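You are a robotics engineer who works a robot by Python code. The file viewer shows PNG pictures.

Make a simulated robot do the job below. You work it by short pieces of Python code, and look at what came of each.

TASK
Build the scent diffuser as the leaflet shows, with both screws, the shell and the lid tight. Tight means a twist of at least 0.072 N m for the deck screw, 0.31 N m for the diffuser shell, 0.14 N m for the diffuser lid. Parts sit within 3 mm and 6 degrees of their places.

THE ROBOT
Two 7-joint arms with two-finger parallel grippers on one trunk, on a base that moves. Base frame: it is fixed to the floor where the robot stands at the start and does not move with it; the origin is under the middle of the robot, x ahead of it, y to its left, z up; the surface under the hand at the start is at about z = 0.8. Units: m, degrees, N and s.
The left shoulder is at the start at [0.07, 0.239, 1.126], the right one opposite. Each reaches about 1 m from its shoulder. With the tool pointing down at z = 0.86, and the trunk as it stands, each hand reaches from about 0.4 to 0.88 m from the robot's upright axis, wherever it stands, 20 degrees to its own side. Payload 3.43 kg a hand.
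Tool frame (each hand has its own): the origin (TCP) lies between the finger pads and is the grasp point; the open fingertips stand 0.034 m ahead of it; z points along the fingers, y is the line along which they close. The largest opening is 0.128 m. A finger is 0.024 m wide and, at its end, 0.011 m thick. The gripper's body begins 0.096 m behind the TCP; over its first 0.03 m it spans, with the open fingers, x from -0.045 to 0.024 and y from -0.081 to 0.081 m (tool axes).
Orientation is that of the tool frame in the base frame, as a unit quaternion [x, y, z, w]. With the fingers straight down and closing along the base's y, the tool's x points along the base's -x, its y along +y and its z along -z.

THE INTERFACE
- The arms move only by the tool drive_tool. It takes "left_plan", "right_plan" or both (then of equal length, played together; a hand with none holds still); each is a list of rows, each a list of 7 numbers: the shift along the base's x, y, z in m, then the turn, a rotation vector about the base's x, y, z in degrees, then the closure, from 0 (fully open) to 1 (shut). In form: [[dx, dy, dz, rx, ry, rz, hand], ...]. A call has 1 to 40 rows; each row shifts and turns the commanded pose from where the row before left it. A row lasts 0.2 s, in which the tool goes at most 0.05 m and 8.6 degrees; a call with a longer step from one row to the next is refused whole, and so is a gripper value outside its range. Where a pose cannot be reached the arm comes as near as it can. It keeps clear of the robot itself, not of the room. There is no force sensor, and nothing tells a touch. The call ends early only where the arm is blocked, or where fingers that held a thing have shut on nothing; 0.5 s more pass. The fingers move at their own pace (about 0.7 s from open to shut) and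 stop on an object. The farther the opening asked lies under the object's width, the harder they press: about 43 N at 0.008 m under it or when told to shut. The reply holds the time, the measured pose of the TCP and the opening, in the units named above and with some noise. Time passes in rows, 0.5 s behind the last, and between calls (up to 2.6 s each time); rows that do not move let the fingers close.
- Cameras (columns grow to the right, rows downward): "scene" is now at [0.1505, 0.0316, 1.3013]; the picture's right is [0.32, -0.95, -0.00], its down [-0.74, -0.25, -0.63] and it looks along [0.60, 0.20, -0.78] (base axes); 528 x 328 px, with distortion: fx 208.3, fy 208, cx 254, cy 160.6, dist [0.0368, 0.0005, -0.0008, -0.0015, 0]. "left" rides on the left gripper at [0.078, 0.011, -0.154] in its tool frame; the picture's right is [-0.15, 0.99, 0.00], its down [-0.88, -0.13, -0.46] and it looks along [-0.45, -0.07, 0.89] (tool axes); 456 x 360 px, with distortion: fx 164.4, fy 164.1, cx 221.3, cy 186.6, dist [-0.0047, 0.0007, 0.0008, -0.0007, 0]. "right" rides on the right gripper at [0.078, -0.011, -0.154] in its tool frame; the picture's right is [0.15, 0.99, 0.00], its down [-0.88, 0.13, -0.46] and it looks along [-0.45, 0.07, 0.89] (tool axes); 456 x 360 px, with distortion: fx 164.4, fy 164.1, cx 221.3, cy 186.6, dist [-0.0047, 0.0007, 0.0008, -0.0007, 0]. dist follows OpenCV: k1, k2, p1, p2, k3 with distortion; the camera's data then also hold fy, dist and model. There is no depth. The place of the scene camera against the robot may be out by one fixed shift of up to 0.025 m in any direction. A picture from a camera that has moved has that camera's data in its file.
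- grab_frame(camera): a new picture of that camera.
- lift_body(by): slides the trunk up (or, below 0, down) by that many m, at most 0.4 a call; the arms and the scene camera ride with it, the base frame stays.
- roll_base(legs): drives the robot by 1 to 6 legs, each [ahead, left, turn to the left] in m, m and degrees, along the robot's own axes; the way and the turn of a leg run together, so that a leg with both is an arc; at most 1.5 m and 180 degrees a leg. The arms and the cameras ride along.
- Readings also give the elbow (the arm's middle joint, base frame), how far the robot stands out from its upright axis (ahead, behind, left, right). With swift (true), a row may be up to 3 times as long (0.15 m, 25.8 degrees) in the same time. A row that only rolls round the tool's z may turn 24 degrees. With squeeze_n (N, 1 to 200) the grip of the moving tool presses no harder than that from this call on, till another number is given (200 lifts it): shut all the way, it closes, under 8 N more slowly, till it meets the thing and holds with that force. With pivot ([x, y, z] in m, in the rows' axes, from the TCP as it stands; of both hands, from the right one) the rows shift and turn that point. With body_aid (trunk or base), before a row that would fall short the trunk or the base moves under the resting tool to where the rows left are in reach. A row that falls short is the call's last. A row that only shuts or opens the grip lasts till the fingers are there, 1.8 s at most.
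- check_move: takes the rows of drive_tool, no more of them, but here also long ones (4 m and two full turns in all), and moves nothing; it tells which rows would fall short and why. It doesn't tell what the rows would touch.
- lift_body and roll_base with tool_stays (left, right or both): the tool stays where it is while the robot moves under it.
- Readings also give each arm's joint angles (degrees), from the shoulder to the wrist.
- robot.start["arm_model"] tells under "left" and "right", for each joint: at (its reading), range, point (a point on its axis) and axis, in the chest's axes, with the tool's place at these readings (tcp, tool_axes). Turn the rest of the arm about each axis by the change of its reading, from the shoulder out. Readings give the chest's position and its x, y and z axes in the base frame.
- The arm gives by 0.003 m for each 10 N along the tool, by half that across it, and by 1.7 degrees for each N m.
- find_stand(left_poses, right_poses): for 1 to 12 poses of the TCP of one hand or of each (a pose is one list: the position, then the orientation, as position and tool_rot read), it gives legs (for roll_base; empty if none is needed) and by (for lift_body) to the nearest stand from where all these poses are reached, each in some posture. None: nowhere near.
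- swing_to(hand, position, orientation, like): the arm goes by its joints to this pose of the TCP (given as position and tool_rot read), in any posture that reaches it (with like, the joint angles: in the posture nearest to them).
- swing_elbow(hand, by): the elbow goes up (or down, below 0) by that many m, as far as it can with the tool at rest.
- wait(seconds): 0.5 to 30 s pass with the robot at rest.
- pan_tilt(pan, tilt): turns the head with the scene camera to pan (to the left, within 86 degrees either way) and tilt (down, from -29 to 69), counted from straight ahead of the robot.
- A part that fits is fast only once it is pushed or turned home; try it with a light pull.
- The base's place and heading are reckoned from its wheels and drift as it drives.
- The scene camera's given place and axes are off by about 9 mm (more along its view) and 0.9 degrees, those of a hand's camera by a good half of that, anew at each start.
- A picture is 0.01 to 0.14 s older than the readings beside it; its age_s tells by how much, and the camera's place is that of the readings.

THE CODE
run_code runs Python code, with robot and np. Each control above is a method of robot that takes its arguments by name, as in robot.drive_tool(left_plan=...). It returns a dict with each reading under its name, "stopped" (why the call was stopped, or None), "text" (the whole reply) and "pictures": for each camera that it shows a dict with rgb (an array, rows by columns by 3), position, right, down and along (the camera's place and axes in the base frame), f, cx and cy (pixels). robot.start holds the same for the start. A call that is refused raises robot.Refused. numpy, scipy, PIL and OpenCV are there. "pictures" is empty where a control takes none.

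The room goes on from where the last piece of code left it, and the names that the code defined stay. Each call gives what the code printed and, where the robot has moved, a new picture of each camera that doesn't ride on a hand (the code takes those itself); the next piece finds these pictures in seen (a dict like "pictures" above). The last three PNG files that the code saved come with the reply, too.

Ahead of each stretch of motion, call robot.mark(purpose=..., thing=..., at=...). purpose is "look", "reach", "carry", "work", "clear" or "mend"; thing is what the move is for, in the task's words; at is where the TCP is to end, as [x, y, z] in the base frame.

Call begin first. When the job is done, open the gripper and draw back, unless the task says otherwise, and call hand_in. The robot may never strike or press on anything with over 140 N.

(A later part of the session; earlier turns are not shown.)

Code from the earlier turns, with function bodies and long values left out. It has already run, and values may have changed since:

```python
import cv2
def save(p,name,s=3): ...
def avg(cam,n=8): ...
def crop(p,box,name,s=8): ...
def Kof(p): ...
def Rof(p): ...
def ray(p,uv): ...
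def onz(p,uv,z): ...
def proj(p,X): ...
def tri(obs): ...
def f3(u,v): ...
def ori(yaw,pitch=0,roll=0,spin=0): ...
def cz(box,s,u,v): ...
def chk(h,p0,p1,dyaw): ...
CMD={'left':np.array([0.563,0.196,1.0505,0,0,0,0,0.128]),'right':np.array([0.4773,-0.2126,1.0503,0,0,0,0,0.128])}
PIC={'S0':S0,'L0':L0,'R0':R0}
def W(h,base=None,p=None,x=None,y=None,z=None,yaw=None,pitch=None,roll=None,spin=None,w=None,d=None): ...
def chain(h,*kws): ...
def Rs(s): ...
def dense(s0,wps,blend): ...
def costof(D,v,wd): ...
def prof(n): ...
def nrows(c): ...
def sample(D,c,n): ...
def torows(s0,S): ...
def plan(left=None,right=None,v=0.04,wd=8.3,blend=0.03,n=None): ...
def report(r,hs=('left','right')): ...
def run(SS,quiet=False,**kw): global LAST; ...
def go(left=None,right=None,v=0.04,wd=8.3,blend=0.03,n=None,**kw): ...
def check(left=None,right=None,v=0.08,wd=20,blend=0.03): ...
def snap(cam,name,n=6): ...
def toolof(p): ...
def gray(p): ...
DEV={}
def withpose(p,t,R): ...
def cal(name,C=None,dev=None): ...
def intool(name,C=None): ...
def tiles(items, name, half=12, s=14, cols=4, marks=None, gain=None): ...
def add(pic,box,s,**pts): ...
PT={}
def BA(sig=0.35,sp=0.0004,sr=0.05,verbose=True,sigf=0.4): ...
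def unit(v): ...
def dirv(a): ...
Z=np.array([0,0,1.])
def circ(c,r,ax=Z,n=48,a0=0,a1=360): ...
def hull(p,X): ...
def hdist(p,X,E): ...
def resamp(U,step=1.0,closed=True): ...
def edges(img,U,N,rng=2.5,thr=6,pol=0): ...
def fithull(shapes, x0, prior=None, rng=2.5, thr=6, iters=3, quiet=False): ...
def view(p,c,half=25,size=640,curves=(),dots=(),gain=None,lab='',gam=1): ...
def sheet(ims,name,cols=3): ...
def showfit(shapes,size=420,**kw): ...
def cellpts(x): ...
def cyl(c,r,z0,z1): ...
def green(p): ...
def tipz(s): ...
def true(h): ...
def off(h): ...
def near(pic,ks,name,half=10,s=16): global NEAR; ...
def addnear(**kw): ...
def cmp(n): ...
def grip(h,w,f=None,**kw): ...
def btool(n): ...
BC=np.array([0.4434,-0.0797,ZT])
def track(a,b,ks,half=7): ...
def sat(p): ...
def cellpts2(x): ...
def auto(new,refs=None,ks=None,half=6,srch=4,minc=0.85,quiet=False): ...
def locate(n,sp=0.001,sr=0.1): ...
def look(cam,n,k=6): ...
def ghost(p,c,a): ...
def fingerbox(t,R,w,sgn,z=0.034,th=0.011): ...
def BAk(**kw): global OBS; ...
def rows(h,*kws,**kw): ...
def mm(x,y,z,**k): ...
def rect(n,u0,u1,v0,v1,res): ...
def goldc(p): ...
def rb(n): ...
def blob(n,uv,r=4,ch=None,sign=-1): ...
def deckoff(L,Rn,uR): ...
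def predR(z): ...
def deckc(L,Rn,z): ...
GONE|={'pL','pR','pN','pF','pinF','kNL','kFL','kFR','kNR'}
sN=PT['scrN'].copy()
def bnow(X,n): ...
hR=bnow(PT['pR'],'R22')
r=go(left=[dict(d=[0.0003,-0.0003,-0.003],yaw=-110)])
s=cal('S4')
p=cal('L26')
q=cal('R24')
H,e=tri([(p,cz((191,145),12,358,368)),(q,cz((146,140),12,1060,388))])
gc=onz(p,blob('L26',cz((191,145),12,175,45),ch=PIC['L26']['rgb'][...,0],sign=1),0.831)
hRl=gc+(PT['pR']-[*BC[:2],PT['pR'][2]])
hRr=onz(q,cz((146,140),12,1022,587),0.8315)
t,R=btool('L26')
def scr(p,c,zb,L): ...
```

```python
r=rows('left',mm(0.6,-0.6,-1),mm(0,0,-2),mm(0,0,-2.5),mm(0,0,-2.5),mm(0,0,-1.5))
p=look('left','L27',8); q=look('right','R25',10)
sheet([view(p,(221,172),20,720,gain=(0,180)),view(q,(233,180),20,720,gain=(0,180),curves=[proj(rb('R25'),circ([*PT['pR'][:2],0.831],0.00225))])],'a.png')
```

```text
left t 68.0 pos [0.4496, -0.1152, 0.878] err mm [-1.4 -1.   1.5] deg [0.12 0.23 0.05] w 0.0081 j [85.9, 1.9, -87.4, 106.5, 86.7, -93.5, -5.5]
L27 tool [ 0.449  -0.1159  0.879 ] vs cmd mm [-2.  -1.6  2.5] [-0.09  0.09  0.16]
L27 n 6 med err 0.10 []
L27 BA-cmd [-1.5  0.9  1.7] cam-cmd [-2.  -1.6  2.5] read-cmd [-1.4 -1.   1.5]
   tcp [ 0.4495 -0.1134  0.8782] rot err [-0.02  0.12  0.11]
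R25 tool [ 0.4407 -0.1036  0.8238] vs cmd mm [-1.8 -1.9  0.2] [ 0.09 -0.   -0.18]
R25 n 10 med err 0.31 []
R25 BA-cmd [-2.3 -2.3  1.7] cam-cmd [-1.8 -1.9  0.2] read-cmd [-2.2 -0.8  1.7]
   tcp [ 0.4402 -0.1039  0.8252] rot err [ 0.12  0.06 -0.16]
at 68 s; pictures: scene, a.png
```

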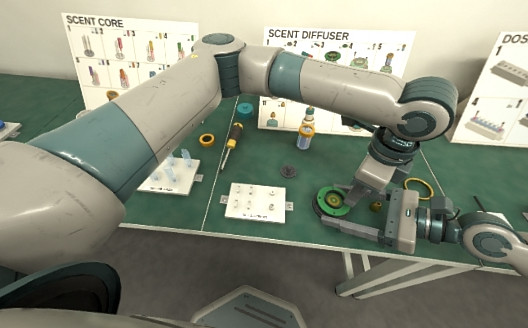

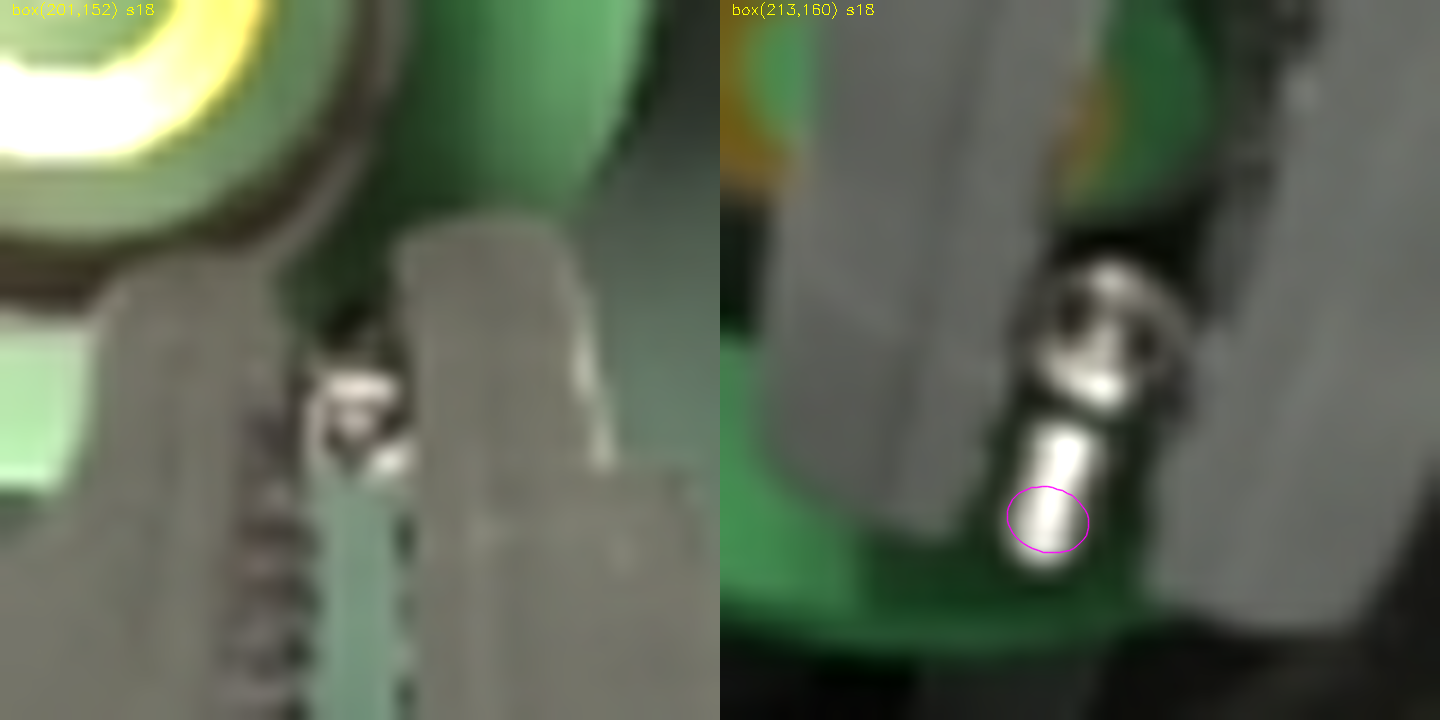

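```python
snap('left','L27b',20); DEV['L27b']=DEV['L27']; snap('right','R25b',20); DEV['R25b']=DEV['R25']
pt=intool('L26'); Ht=np.array([-0.0008,-0.0002,0.0314])
cv=[hull(pt,cyl(Ht,0.002,Ht[2],Ht[2]+0.0155))[0]]
ims=[view(cal(n),(220,171),9,360,gain=(10,130),lab=n) for n in ('L24','L25','L26','L27b')]
ims+=[view(cal(n),(231,185),9,360,gain=(0,255),gam=0.55,lab=n) for n in ('R21','R24','R25b')]
sheet(ims,'a.png',4); print(cv[0].min(0))
sh=[dict(p=rb('R21'),f=lambda x:cyl(x,x[2],0.831,x[3]),img=PIC['R21']['rgb'][...,1],pol=1),dict(p=cal('L21'),f=lambda x:cyl(x[:2]+[0.0006,-0.0004],x[2],0.831,x[3]),img=PIC['L21']['rgb'][...,1],pol=1)]
x=fithull(sh,[*BC[:2],0.0235,0.840],[.002,.002,.002,.003])
print(PIC['R24']['rgb'][180:194,226:236,1]); print(PIC['R25b']['rgb'][180:195,226:236,1])
```

```text
L27b tool [ 0.449  -0.1159  0.879 ] vs cmd mm [-2.  -1.6  2.5] [-0.09  0.09  0.16]
R25b tool [ 0.4407 -0.1036  0.8238] vs cmd mm [-1.8 -1.9  0.2] [ 0.09 -0.   -0.18]
[218.5821 169.1212]
fit [ 0.4437 -0.0789  0.0236  0.8409] mad px [0.11, 0.29] [132, 111]
[[ 67  69  35  33  86 154 195 134  67  46]
 [ 64  59  42  54 109 171 187 105  58  39]
 [ 58  47  41  65 127 182 165  88  61  42]
 [ 55  43  45  85 155 195 147  81  59  43]
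 [ 55  47  51 102 177 203 139  77  52  42]
 [ 59  52  46  76 138 168 114  64  50  46]
 [ 62  57  46  45  65  79  61  52  52  49]
 [ 65  60  44  32  27  29  36  48  56  54]
 [ 66  61  39  28  31  32  30  38  56  58]
 [ 67  63  45  25  21  23  24  36  58  61]
 [ 70  68  60  40  28  24  30  47  62  64]
 [ 71  68  66  64  57  49  54  63  67  67]
 [ 70  67  67  68  66  64  65  68  67  67]
 [ 70  68  66  68  67  65  65  67  65  63]]
[[ 75  76  73  48  55 105 134 139 129  80]
 [ 71  72  70  38  30  69 122 166 180 107]
 [ 70  68  61  30  26  35  56  92 115  70]
 [ 69  62  46  34  60  86  86  60  48  35]
 [ 67  57  35  42  96 161 186 123  56  32]
 [ 69  63  36  47 105 171 197 119  61  31]
 [ 66  57  34  59 125 182 168  88  44  24]
 [ 59  44  38  78 144 189 134  63  33  22]
 [ 50  36  49  99 158 185 117  57  32  24]
 [ 43  33  50 106 162 165  99  50  33  27]
 [ 35  32  39  90 150 146  84  38  32  33]
 [ 36  35  32  45  72  73  44  34  36  37]
 [ 38  37  35  33  33  34  34  39  38  40]
 [ 40  40  39  38  40  40  41  43  42  42]
 [ 51  50  51  48  48  46  44  45  45  41]]
at 68 s; pictures: a.png
```

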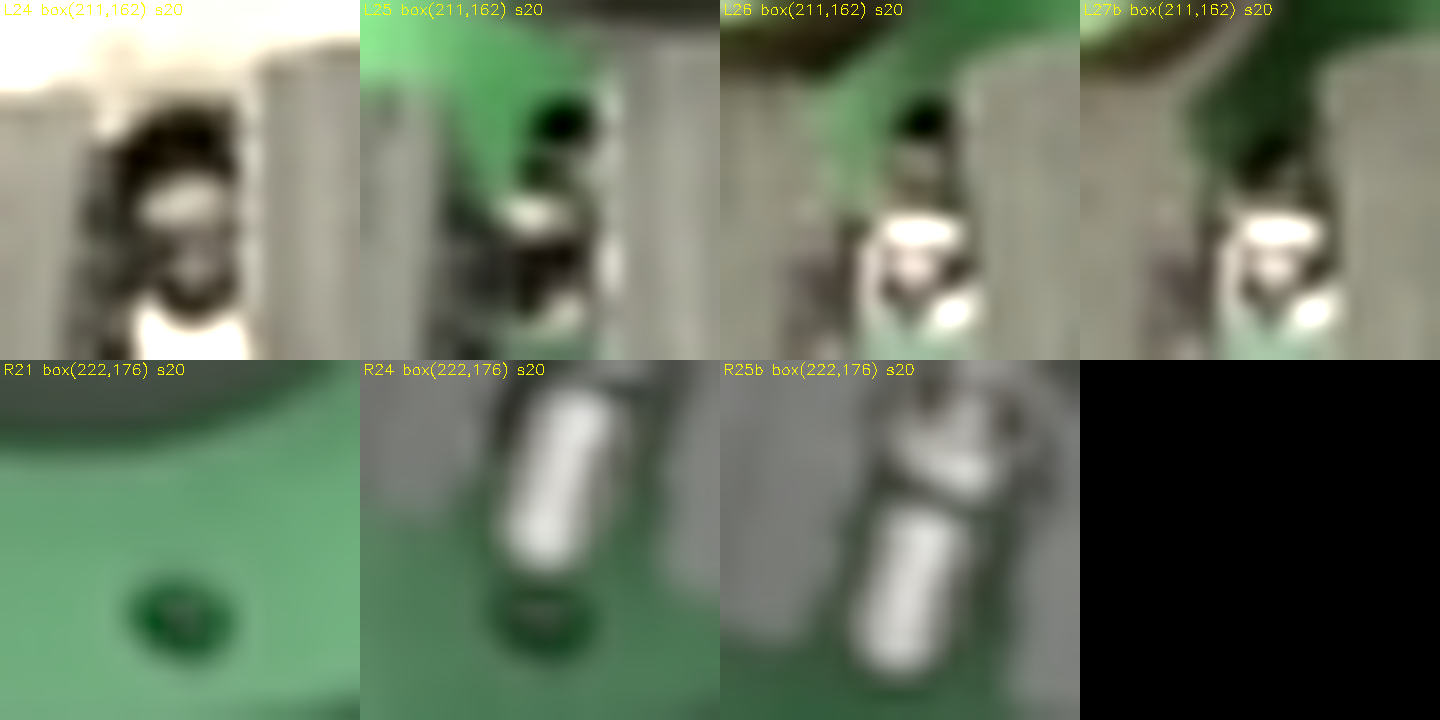

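```python
r=rows('left',mm(0,0,1.0,w=0.013),mm(0,0,0),mm(0,0,0))
p=look('left','L28',8); q=look('right','R26',10)
sheet([view(p,(221,172),20,720,gain=(0,180)),view(q,(233,180),20,720,gain=(0,180),curves=[proj(rb('R26'),circ([*PT['pR'][:2],0.831],0.00225))]+scr(rb('R26'),PT['pR'],0.8437,0.0127))],'a.png')
```

```text
left t 68.7 pos [0.45, -0.1152, 0.878] err mm [-1.  -1.   0.5] deg [0.06 0.32 0.05] w 0.0131 j [85.9, 1.9, -87.4, 106.3, 86.8, -93.6, -5.7]
L28 tool [ 0.4491 -0.1153  0.8786] vs cmd mm [-1.9 -1.1  1.1] [0.08 0.3  0.2 ]
L28 n 6 med err 0.09 []
L28 BA-cmd [-1.   0.7  0.6] cam-cmd [-1.9 -1.1  1.1] read-cmd [-1.  -1.   0.5]
   tcp [ 0.45   -0.1135  0.8781] rot err [0.14 0.3  0.11]
R26 tool [ 0.4406 -0.1036  0.8238] vs cmd mm [-1.9 -1.9  0.2] [ 0.08 -0.   -0.16]
R26 n 11 med err 0.32 [('c4', np.float64(3.7))]
R26 BA-cmd [-2.5 -2.   1.3] cam-cmd [-1.9 -1.9  0.2] read-cmd [-1.8 -1.2  1.4]
   tcp [ 0.44   -0.1037  0.8249] rot err [ 0.15  0.1  -0.15]
at 69 s; pictures: scene, a.png
```

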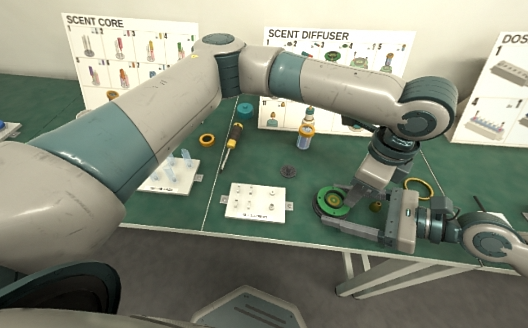

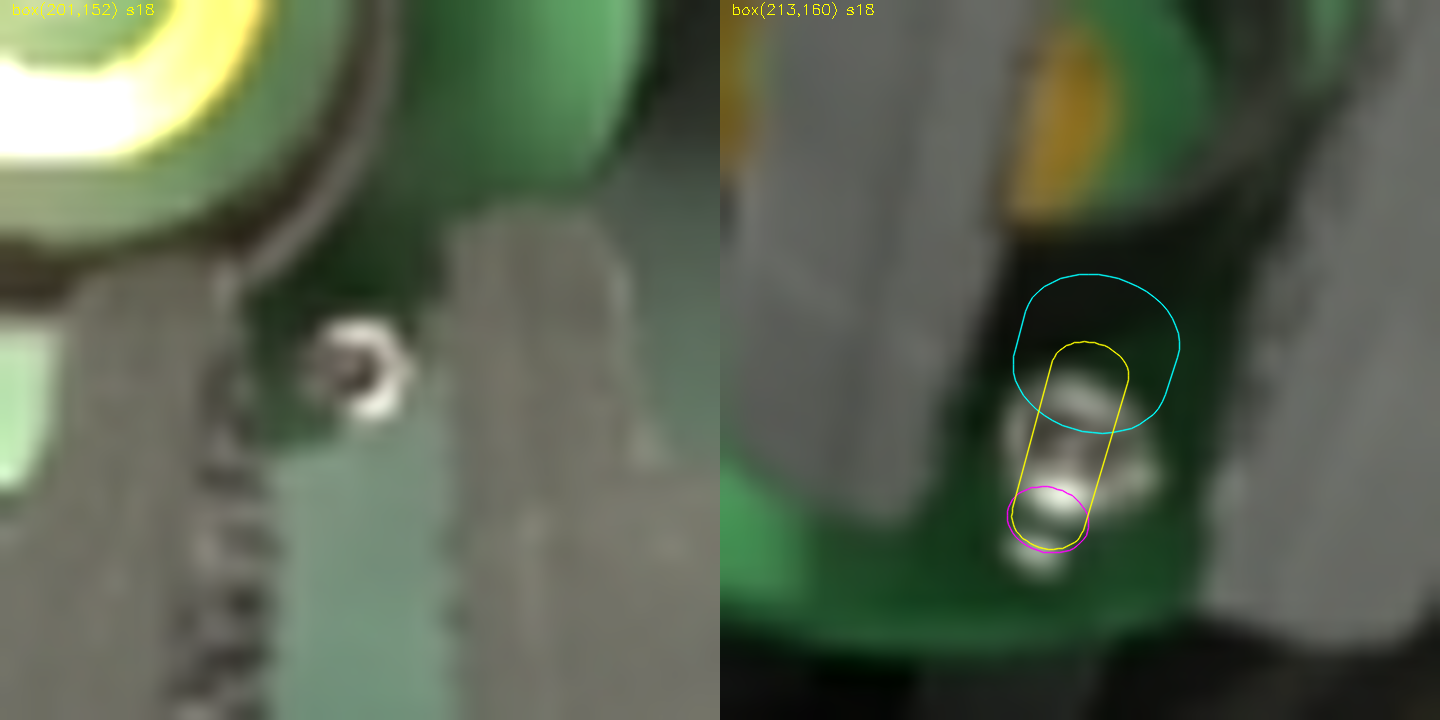

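```python
GONE|={'scrF'}
robot.mark(purpose='reach',thing='second deck screw',at=[sN[0],sN[1],0.856])
r=go(left=[dict(z=0.895),dict(p=[sN[0]+0.0015,sN[1]-0.0002,0.895],yaw=-96,w=0.019),dict(z=0.861)],v=0.03,blend=0.012)
p=look('left','L29'); q=look('right','R27',12)
t,R=btool('L29'); print('screw in tool',(sN-t)@R,sN-t)
sheet([view(p,(221,175),20,480,dots=[proj(p,[sN,[*sN[:2],0.807]])]),view(q,proj(q,sN)[0],20,480,curves=[proj(q,fingerbox(t,R,0.019,s,0.036)) for s in (1,-1)]),view(q,(233,184),12,480)],'a.png')
```

```text
left t 71.5 pos [0.3827, 0.0627, 0.8616] err mm [-1.6 -0.   0.6] deg [-0.16  0.01 -0.08] w 0.019 j [83.5, 24.9, -88.3, 136.3, 85.0, -93.4, 15.0]
L29 tool [0.3825 0.0627 0.8624] vs cmd mm [-1.8 -0.   1.4] [-0.18  0.04 -0.16]
L29 n 6 med err 0.22 []
L29 BA-cmd [-2.   1.2  2.3] cam-cmd [-1.8 -0.   1.4] read-cmd [-1.6 -0.   0.6]
   tcp [0.3822 0.0639 0.8633] rot err [-0.05  0.13 -0.14]
R27 tool [ 0.4384 -0.1024  0.8256] vs cmd mm [-4.1 -0.7  2. ] [ 0.23 -0.09 -0.22]
R27 n 11 med err 0.35 []
R27 BA-cmd [-3.  -1.4  1.5] cam-cmd [-4.1 -0.7  2. ] read-cmd [-1.9 -1.2  1.4]
   tcp [ 0.4395 -0.103   0.825 ] rot err [ 0.12 -0.05 -0.23]
screw in tool [-0.0009  0.0007  0.0395] [ 0.0005 -0.001  -0.0395]
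at 71 s; pictures: scene, a.png
```

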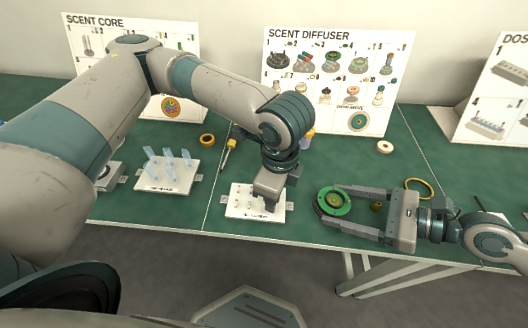

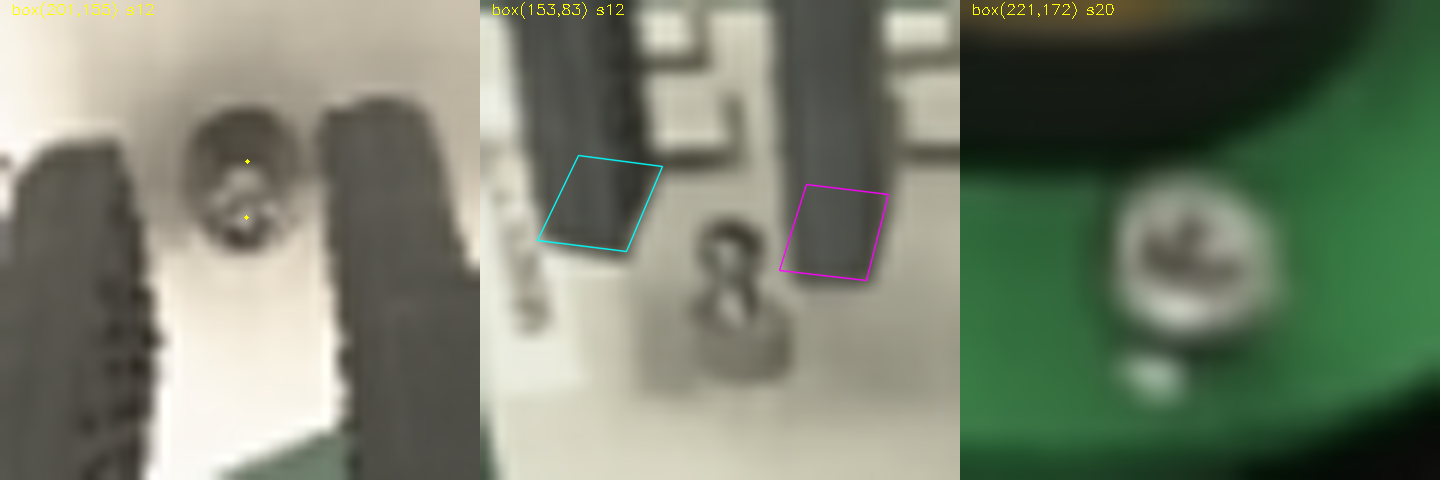

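```python
r=rows('left',mm(0.4,-0.6,-2),mm(0,0,-2.2),mm(0,0,-1),mm(0,0,0),dict(w=0),squeeze_n=15)
assert 0.005<r['left_width']<0.01
GONE|={'scrN'}
hL=bnow(PT['pL'],'R27'); print(hL)
robot.mark(purpose='carry',thing='second deck screw',at=[hL[0],hL[1],0.877])
r=go(left=[dict(z=0.903),dict(p=[hL[0]+0.0014,hL[1]-0.0003,0.903],yaw=-97),dict(z=0.886)],v=0.025,blend=0.012)
p=look('left','L30',8); q=look('right','R28',10)
sheet([view(p,(221,180),30,720,gain=(0,200)),view(q,(221,140),30,720,gain=(5,200))],'a.png')
```

```text
left t 73.5 pos [0.3821, 0.0625, 0.8554] err mm [-2.6  0.4 -0.4] deg [ 0.01  0.16 -0.16] w 0.0079 j [82.9, 24.9, -88.8, 136.0, 84.2, -93.3, 14.7]
[ 0.4388 -0.0456  0.8281]
left t 75.9 pos [0.4399, -0.0438, 0.8871] err mm [-0.3  2.1  1.1] deg [ 0.16 -0.01 -0.13] w 0.008 j [86.6, 11.0, -86.6, 117.0, 88.1, -94.0, 8.7]
L30 tool [ 0.4397 -0.0453  0.8872] vs cmd mm [-0.5  0.6  1.2] [-0.05  0.   -0.15]
L30 n 7 med err 0.15 []
L30 BA-cmd [-0.7  1.8  0.4] cam-cmd [-0.5  0.6  1.2] read-cmd [-0.3  2.1  1.1]
   tcp [ 0.4395 -0.0441  0.8864] rot err [ 0.05  0.09 -0.16]
R28 tool [ 0.4384 -0.1024  0.8256] vs cmd mm [-4.1 -0.7  2.1] [ 0.24 -0.09 -0.21]
R28 n 9 med err 0.32 []
R28 BA-cmd [-3.1 -1.4  1.1] cam-cmd [-4.1 -0.7  2.1] read-cmd [-2.  -1.1  1.4]
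   tcp [ 0.4395 -0.1031  0.8246] rot err [ 0.16 -0.   -0.2 ]
at 76 s; pictures: scene, a.png
```

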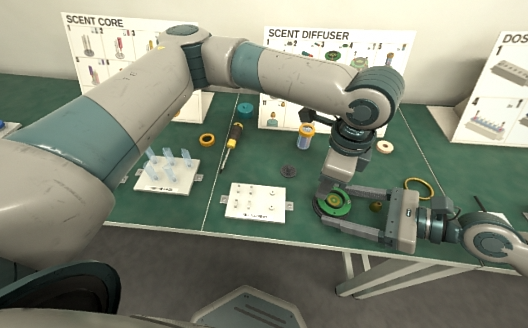

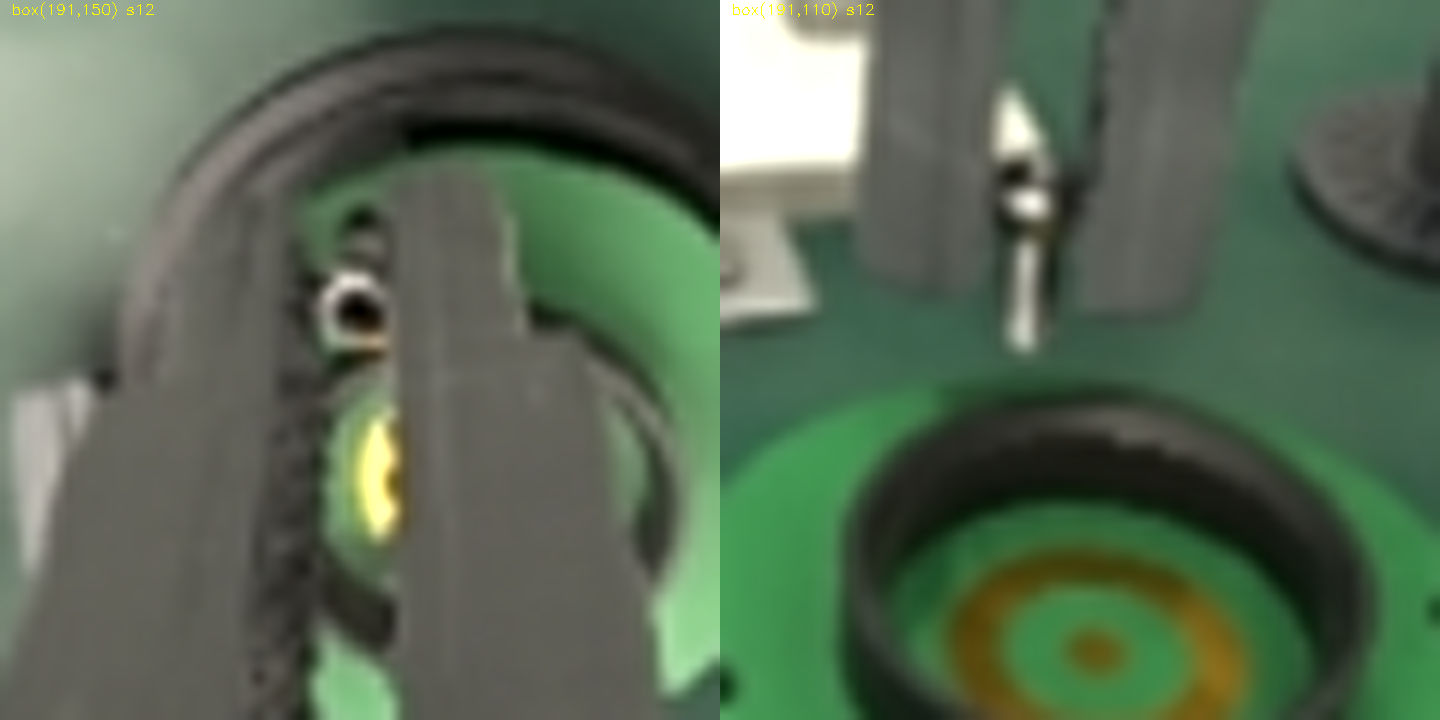

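```python
H,e=tri([(p,cz((191,150),12,357,310)),(q,cz((131,110),12,1030,195))]); print('head',H,e)
hLr=bnow([*PT['pL'][:2],0.831],'R28'); hLl=onz(p,cz((191,150),12,365,224),0.831); print(hLl,hLr)
t,R=btool('L30'); print('head in tool',(H-t)@R)
sheet([view(p,(221,172),15,720,curves=scr(p,H,H[2]-0.0015,0.016)+[proj(p,circ(hLr,0.0025))],gain=(0,180)),view(q,(216,135),15,720,gain=(0,180),curves=scr(q,H,H[2]-0.0015,0.016)+[proj(q,circ(hLr,0.0025))])],'a.png')
```

```text
head [ 0.4387 -0.0449  0.8551] [array([-0.39,  0.03]), array([0.43, 0.09])]
[ 0.4399 -0.0449  0.831 ] [ 0.4387 -0.0456  0.8311]
head in tool [-0.001  -0.0006  0.0313]
at 76 s; pictures: a.png
```

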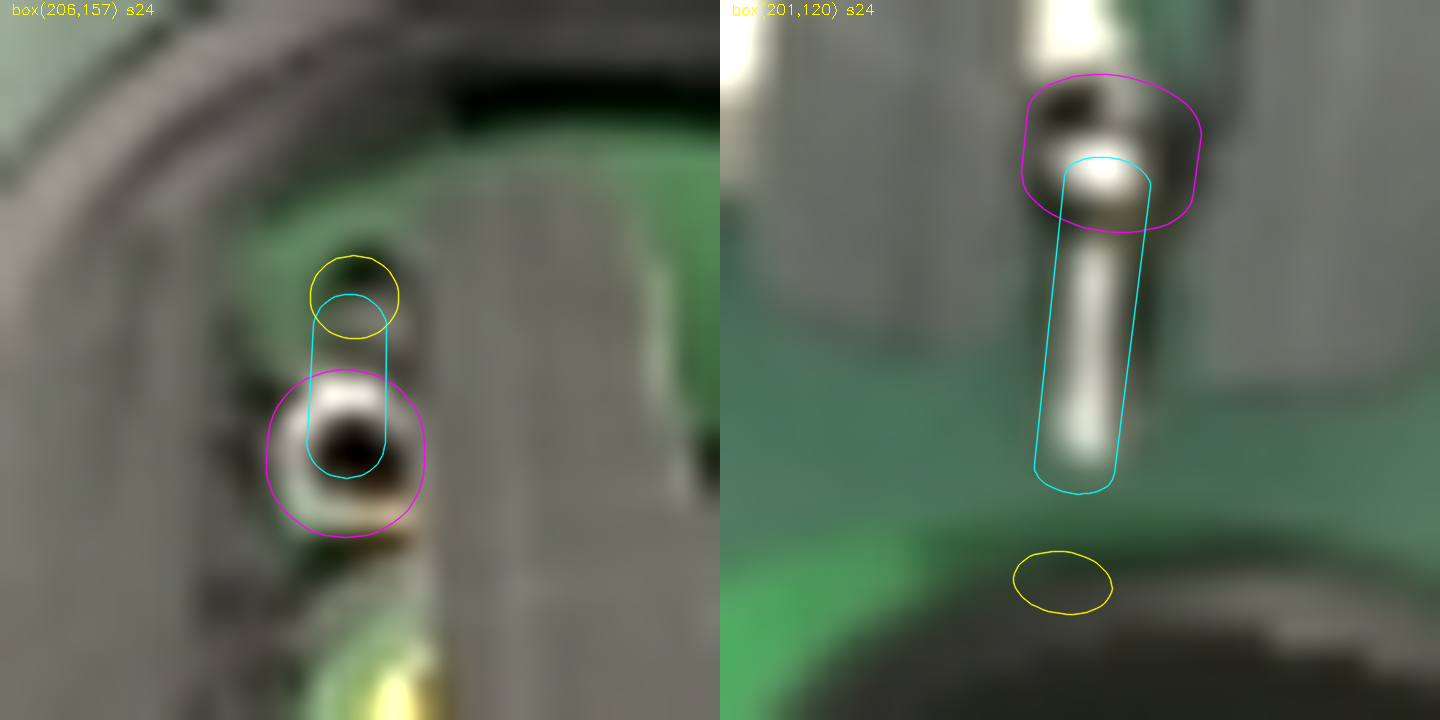

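```python
r=rows('left',mm(-0.3,-0.9,-1),mm(0,0,-2),mm(0,0,-2.5),mm(0,0,-2.5),mm(0,0,-2))
p=look('left','L31',8); q=look('right','R29',10)
t,R=btool('L31'); H=t+R@[-0.001,-0.0003,0.0313]; print(H)
sheet([view(p,(221,172),15,720,curves=[proj(p,circ(hLl,0.0025))],gain=(0,180)),view(q,(216,135),15,720,gain=(0,180),curves=scr(q,hLr,H[2]-0.0015,0.015))],'a.png')
```

```text
left t 77.3 pos [0.4382, -0.0462, 0.8782] err mm [-1.7  0.6  2.2] deg [-0.01 -0.16 -0.13] w 0.008 j [85.8, 10.8, -87.2, 117.0, 87.0, -93.6, 8.9]
L31 tool [ 0.4381 -0.0473  0.8785] vs cmd mm [-1.8 -0.6  2.5] [-0.07 -0.01 -0.18]
L31 n 7 med err 0.16 []
L31 BA-cmd [-1.6  1.1  2. ] cam-cmd [-1.8 -0.6  2.5] read-cmd [-1.7  0.6  2.2]
   tcp [ 0.4383 -0.0456  0.878 ] rot err [-0.01  0.02 -0.16]
R29 tool [ 0.4384 -0.1024  0.8256] vs cmd mm [-4.1 -0.7  2. ] [ 0.24 -0.09 -0.2 ]
R29 n 10 med err 0.33 [('sT2', np.float64(0.9))]
R29 BA-cmd [-3.2 -1.3  1. ] cam-cmd [-4.1 -0.7  2. ] read-cmd [-2.  -1.2  1.4]
   tcp [ 0.4393 -0.103   0.8246] rot err [ 0.15 -0.   -0.2 ]
[ 0.4378 -0.0466  0.8467]
at 77 s; pictures: scene, a.png
```

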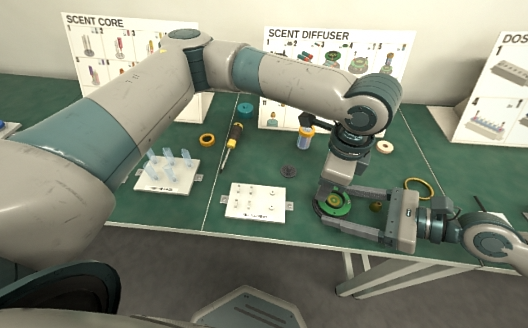

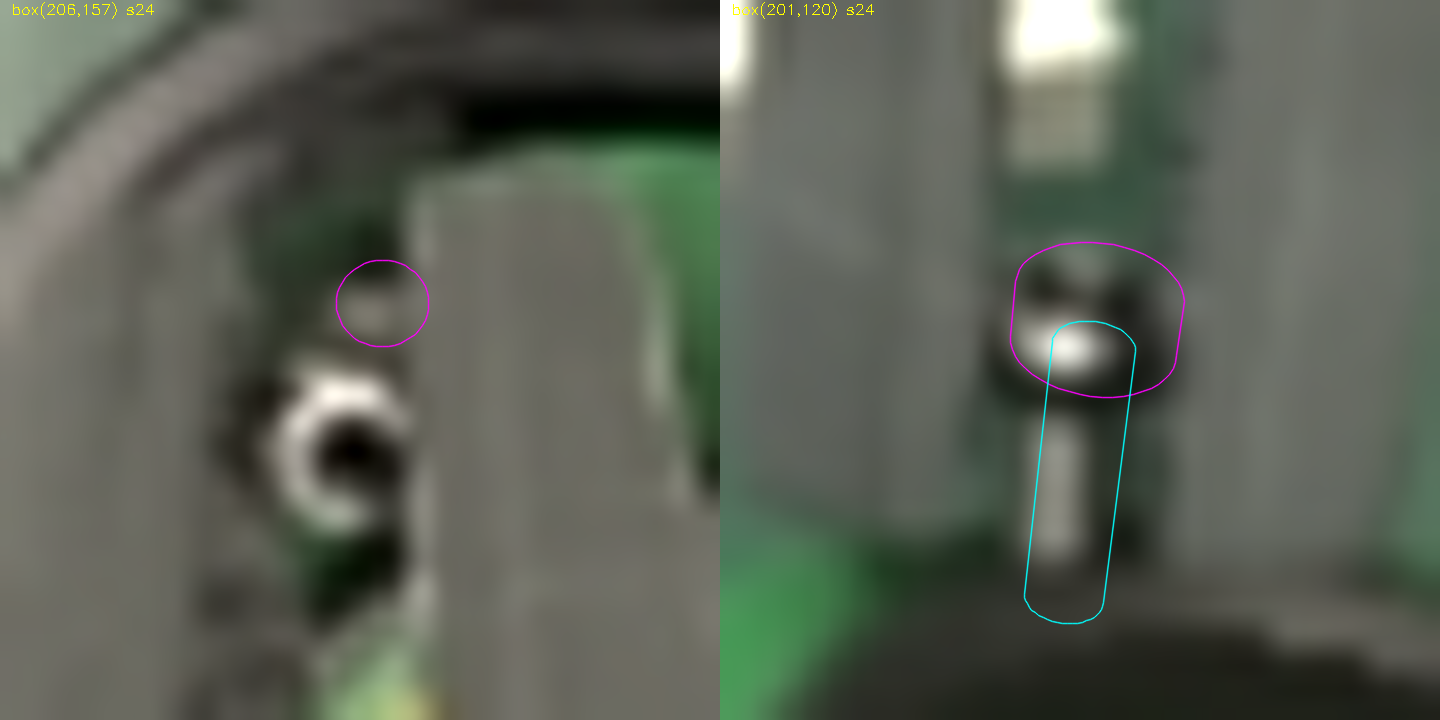

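```python
r=rows('left',mm(1.0,0.6,0.5),mm(0,0,0),mm(0,0,0.5,w=0.013),mm(0,0,0),mm(0,0,0))
p=look('left','L32',8); q=look('right','R30',10)
sheet([view(p,(221,172),15,720,curves=[proj(p,circ(hLl,0.0025))],gain=(0,180)),view(q,(216,135),15,720,gain=(0,180),curves=scr(q,hLr,0.8365,0.005))],'a.png')
```

```text
left t 78.6 pos [0.4393, -0.0457, 0.8777] err mm [-1.6  0.5  0.7] deg [-0.24  0.1  -0.38] w 0.0127 j [85.8, 11.1, -87.1, 117.0, 87.0, -93.5, 8.5]
L32 tool [ 0.4393 -0.0461  0.8785] vs cmd mm [-1.6  0.1  1.5] [-0.15  0.03 -0.25]
L32 n 7 med err 0.18 []
L32 BA-cmd [-1.6  1.4  0.9] cam-cmd [-1.6  0.1  1.5] read-cmd [-1.6  0.5  0.7]
   tcp [ 0.4393 -0.0447  0.8779] rot err [-0.09  0.07 -0.27]
R30 tool [ 0.4384 -0.1024  0.8257] vs cmd mm [-4.2 -0.7  2.1] [ 0.27 -0.09 -0.22]
R30 n 10 med err 0.28 [('sT2', np.float64(1.7))]
R30 BA-cmd [-3.1 -1.4  1.1] cam-cmd [-4.2 -0.7  2.1] read-cmd [-2.  -1.2  1.4]
   tcp [ 0.4395 -0.1031  0.8247] rot err [ 0.17 -0.02 -0.2 ]
at 79 s; pictures: scene, a.png
```

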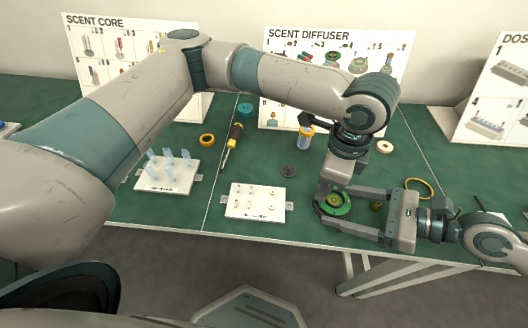

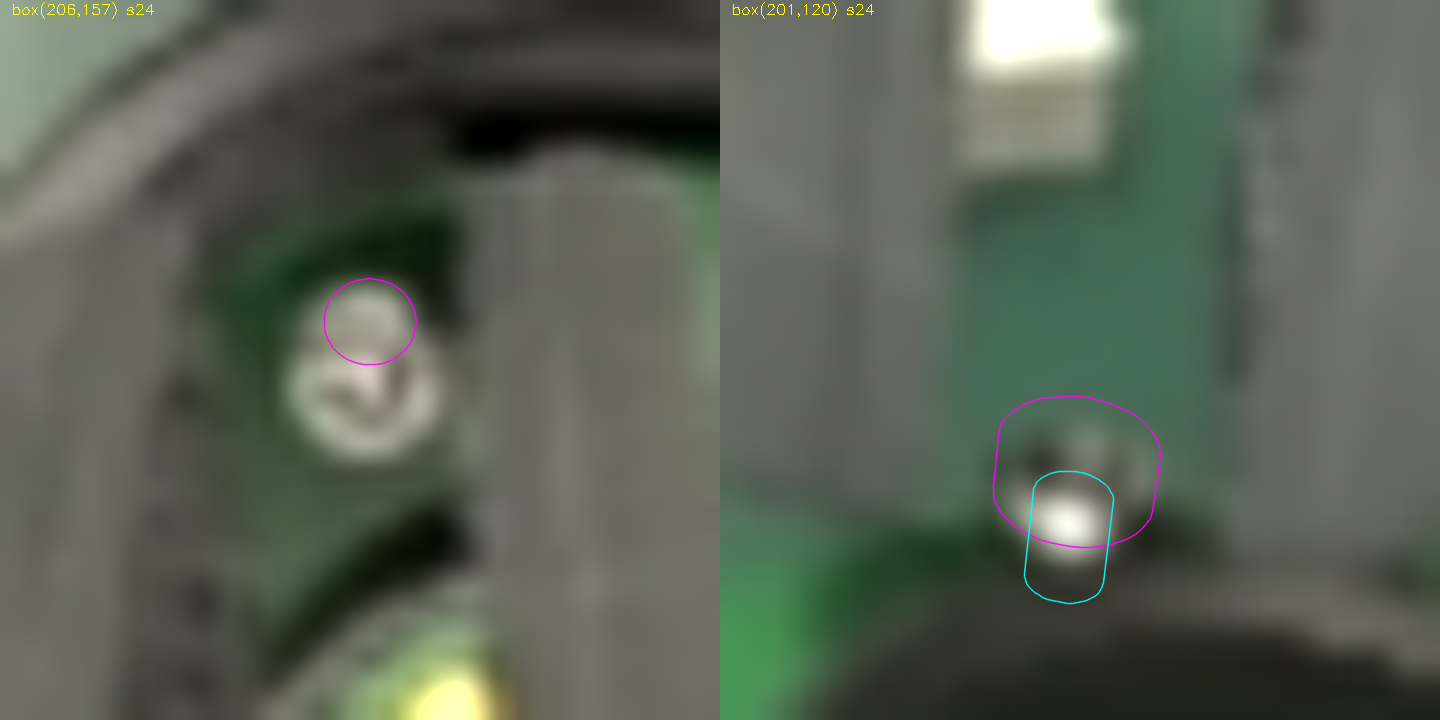

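```python
snap('scene','S5',4)
tip,e=tri([(cal('L0'),cz((220,0),6,71,464)),(cal('L1'),cz((270,60),8,62,264)),(cal('R2'),cz((130,40),9,668,433))]); print(tip,e)
fr,e=tri([(cal('L0'),cz((220,0),6,131,765)),(cal('L1'),cz((270,60),8,640,244)),(cal('R2'),cz((130,40),9,1008,420))]); print(fr,e)
SDa=unit(fr-tip); print(SDa,np.linalg.norm(fr-tip))
def seg(t,a,s0,s1,r0,r1=None): return np.vstack([circ(t+a*s0,r0,a),circ(t+a*s1,r1 or r0,a)])
def strip(p,t,a,s0=-0.01,s1=0.225,w=0.024,res=0.00016,rgb=None):
    n=unit(np.cross(a,t-p['position'])); S,V=np.meshgrid(np.arange(s0,s1,res),np.arange(-w,w,res)); X=t+S[...,None]*a+V[...,None]*n
    uv=proj(p,X.reshape(-1,3)).reshape(*S.shape,2).astype(np.float32); im=cv2.remap(p['rgb'],uv[...,0],uv[...,1],cv2.INTER_CUBIC)
    for s in np.arange(0,s1,0.01): cv2.circle(im,(int((s-s0)/res),int(w/res)),2 if round(s*100)%5 else 4,(255,0,255),-1)
    return im
sheet([strip(cal(n),tip,SDa) for n in ('L0','L1','L10','R3','S5')],'a.png',1)
sheet([strip(cal(n),tip,SDa,-0.005,0.025,0.008,0.00005) for n in ('L1','L2','L3','L22','L23','L29')],'b.png',2)
```

```text
[0.4389 0.2346 0.8035] [array([ 0.04, -0.6 ]), array([0.35, 0.07]), array([0.19, 0.15])]
[0.5394 0.2453 0.811 ] [array([0.06, 0.12]), array([0.19, 0.15]), array([-0.21,  0.05])]
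[0.9917 0.1047 0.0747] 0.10137527207717911
at 79 s; pictures: a.png, b.png
```

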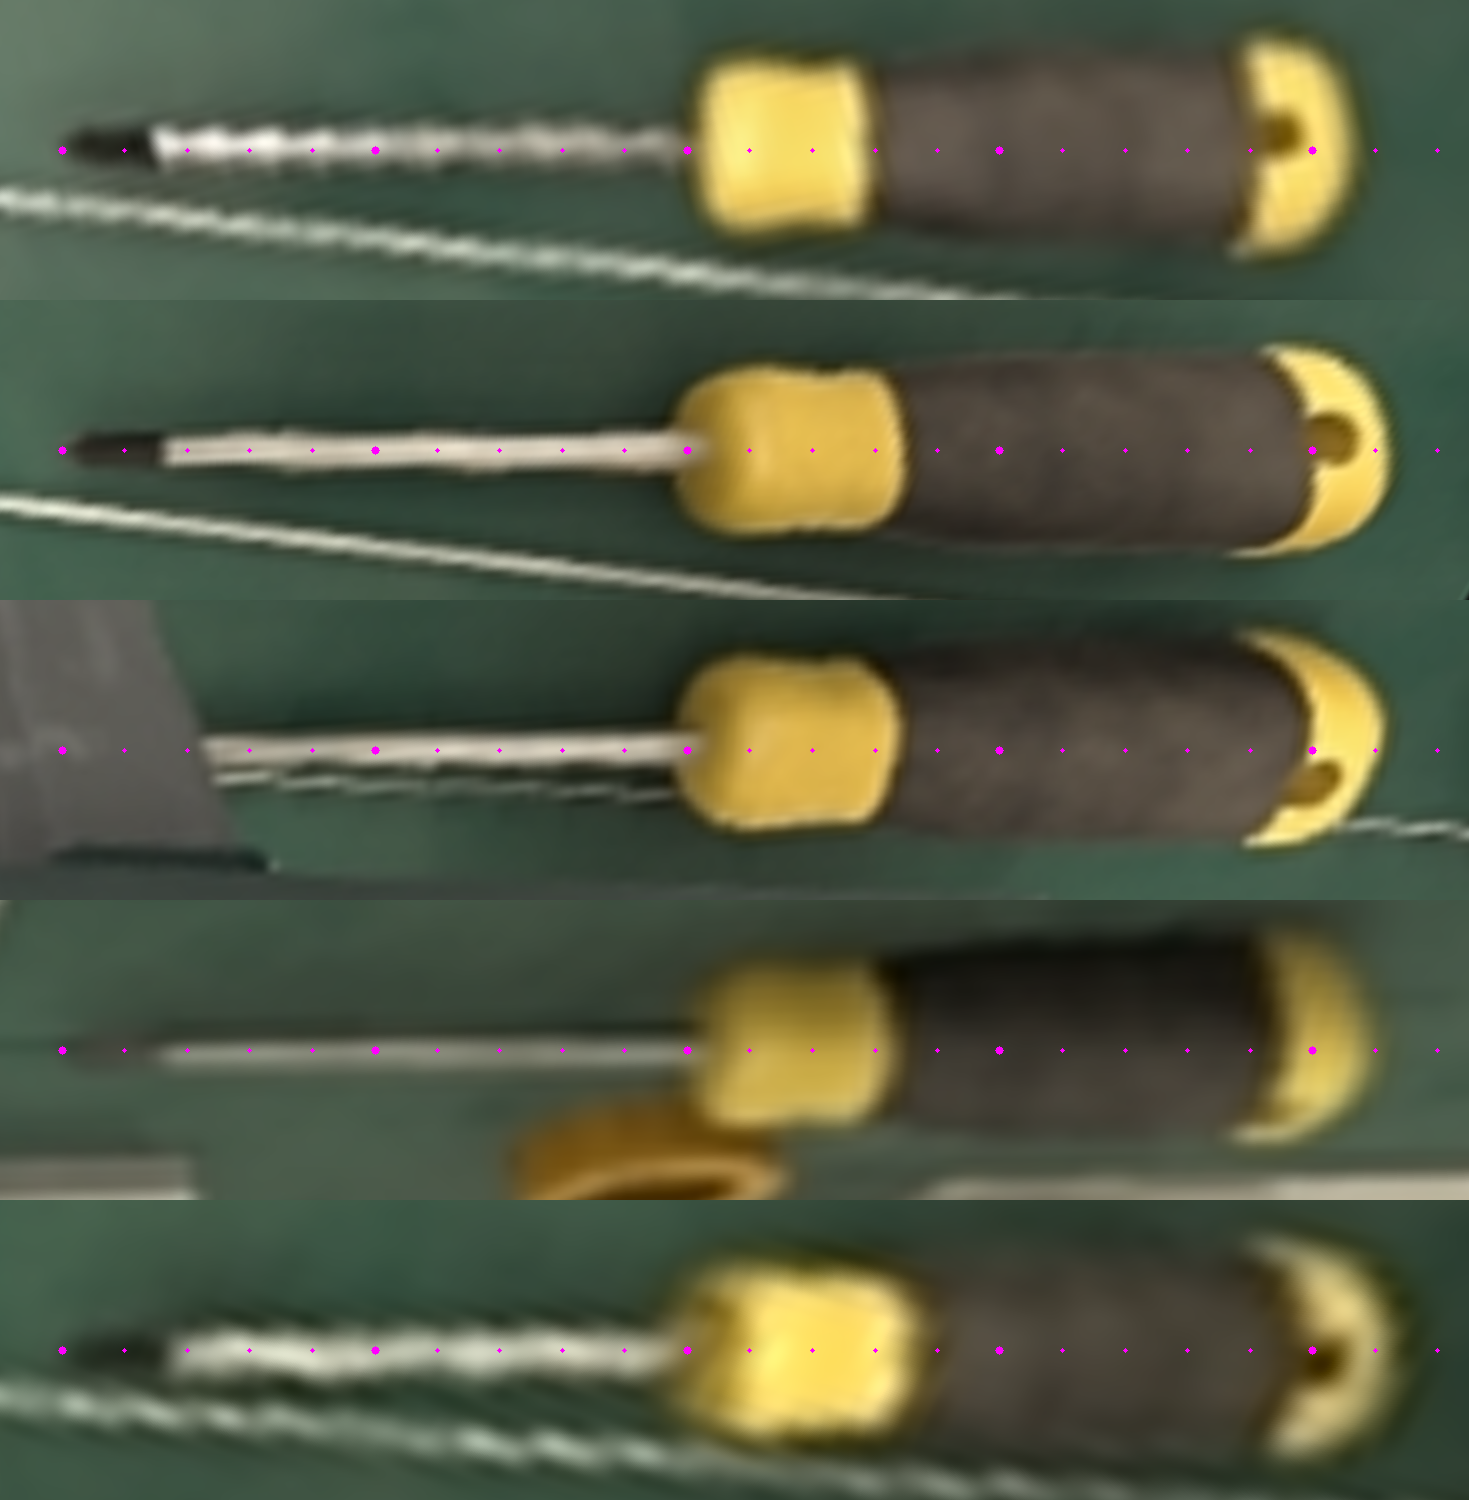

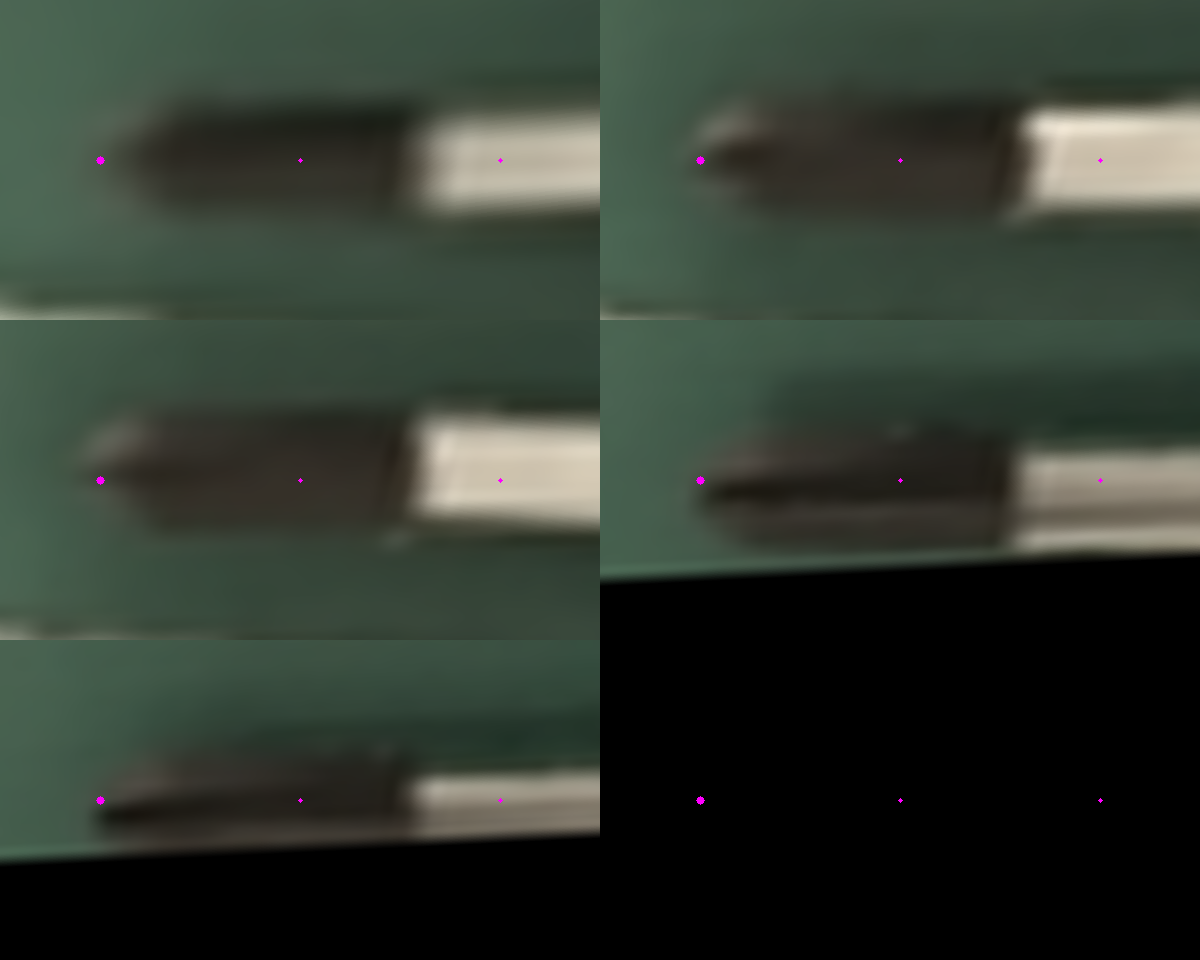

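```python
SDtip=tip.copy(); SG=0.121
def at(h,X,zt,**kw):
    s=W(h,**kw); s[:3]=np.array(X)-tipz(s)*zt; return s
PICK=at('left',SDtip+SDa*SG,0.025,yaw=-174,pitch=4.3,w=0.05)
HOtip=np.array([0.475,0.02,0.845])
HOL=at('left',HOtip+Z*SG,0.025,yaw=-250,pitch=90,w=0.05)
HOLD_L=at('left',BC+dirv(-72)*0.007+[0,0,0.013],0.034,yaw=-252,pitch=65,w=0.112)
pre=[W('left',z=0.90),W('left',PICK,z=0.90),PICK]
check(left=pre)
check(left=pre+[W('left',PICK,z=0.90),HOL])
check(left=pre+[W('left',PICK,z=0.90),HOL,W('left',HOL,d=[-0.02,0.05,0]),W('left',HOLD_L,d=[0,0.02,0.04]),HOLD_L])
HOR=at('right',HOtip,0.178,yaw=-80,pitch=0,w=0.06)
rp=[W('right',d=[0,-0.02,0.05],w=0.112),W('right',HOR,d=[0,-0.09,0]),HOR]
check(right=rp)
for y0,y1 in ((50,-220),(70,-240)):
    a=at('right',[*hLr[:2],0.845],0.178,yaw=y0,pitch=0); b=at('right',[*hR[:2],0.85],0.178,yaw=y0,pitch=0)
    check(right=rp+[a,W('right',a,yaw=y1)]); check(right=rp+[b,W('right',b,yaw=y1)])
```

```text
every row is in reach
left hand would fall short: row 9, 10, 11, 12, 13 (row 9: joint 4 at its end (1 is at the shoulder); short by 0.018 m and 8.0 degrees; another posture of the arm reaches the last pose; with body_aid the robot looks for a place from which the rows are in reach)
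left hand would fall short: row 9, 10, 11, 12, 13, 14, 15 (row 9: joint 4 at its end (1 is at the shoulder); short by 0.017 m and 8.0 degrees; another posture of the arm reaches the last pose; with body_aid the robot looks for a place from which the rows are in reach)
right hand would fall short: row 5, 6, 7 (row 5: the arm would meet the other arm; short by 0.047 m and 17.0 degrees; the last pose is in reach with the trunk moved by -0.2 m; with body_aid the robot looks for a place from which the rows are in reach)
right hand would fall short: row 5, 6, 7, 8, 9, 10, 11, 12, 13, 14, 15, 16, 17, 18, 19, 20, 21, 22, 23, 24, 25, 26, 27 (row 5: the arm would meet the other arm; short by 0.058 m and 17.0 degrees; the last pose is in reach with the trunk moved by -0.2 m; with body_aid the robot looks for a place from which the rows are in reach)
right hand would fall short: row 5, 6, 7, 8, 9, 10, 11, 12, 13, 14, 15, 16, 17, 18, 19, 20, 21, 22, 23, 24, 25, 26, 27 (row 5: the arm would meet the other arm; short by 0.058 m and 17.0 degrees; the last pose is in reach with the trunk moved by -0.15 m; with body_aid the robot looks for a place from which the rows are in reach)
right hand would fall short: row 5, 6, 7, 8, 9, 10, 11, 12, 13, 14, 15, 16, 17, 18, 19, 20, 21, 22, 23, 24, 25, 26, 27, 28, 29, 30 (row 5: the arm would meet the other arm; short by 0.058 m and 17.0 degrees; the last pose is in reach with the trunk moved by -0.2 m; with body_aid the robot looks for a place from which the rows are in reach)
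right hand would fall short: row 5, 6, 7, 8, 9, 10, 11, 12, 13, 14, 15, 16, 17, 18, 19, 20, 21, 23, 24, 25, 26, 27, 28, 29, 30 (row 5: the arm would meet the other arm; short by 0.058 m and 17.0 degrees; the last pose is in reach with the trunk moved by -0.05 m; with body_aid the robot looks for a place from which the rows are in reach)
at 79 s; pictures: scene
```

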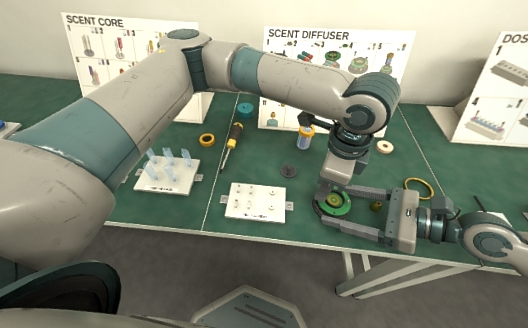

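```python
HOtip=np.array([0.485,0.02,0.84])
HOL=at('left',HOtip+Z*SG,0.025,yaw=-258,pitch=90,w=0.05)
VIA=at('left',[0.535,0.15,0.925],0.025,yaw=-235,pitch=35,w=0.05)
HOLD_L=at('left',BC+dirv(-82)*0.007+[0,0,0.013],0.034,yaw=-262,pitch=65,w=0.112)
HOR=at('right',HOtip,0.178,yaw=-80,pitch=0,w=0.06)
def check2(L,Rr):
    n=max(len(L),len(Rr)); L=L+[L[-1]]*(n-len(L)); Rr=Rr+[Rr[-1]]*(n-len(Rr))
    def tr(h,S):
        rows=torows(CMD[h],S); a=CMD[h]
        for r_,b in zip(rows,S):
            if np.allclose(a[4:7],b[4:7]): r_[3:6]=[0,0,float(b[3]-a[3])]
            a=b
        return rows
    print(robot.check_move(left_plan=tr('left',L),right_plan=tr('right',Rr))['text'])
L=pre+[W('left',PICK,z=0.88),VIA,HOL]
check(left=L)
Rr=[CMD['right']]*4+[W('right',d=[0,-0.02,0.05],w=0.112),W('right',HOR,d=[0,-0.09,0]),HOR]
check2(L,Rr)
L2=L+[HOL,W('left',HOL,d=[-0.01,0.06,0]),W('left',HOLD_L,d=[0,0.05,0.04]),HOLD_L]
for X in (hLr,hR):
  for y0,y1 in ((50,-220),):
    a=at('right',[*X[:2],0.848],0.178,yaw=y0,pitch=0)
    check2(L2,Rr+[HOR,W('right',a,yaw=-80),a,W('right',a,yaw=y1)])
```

```text
every row is in reach
every row is in reach
every row is in reach
every row is in reach
at 79 s; pictures: scene
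```

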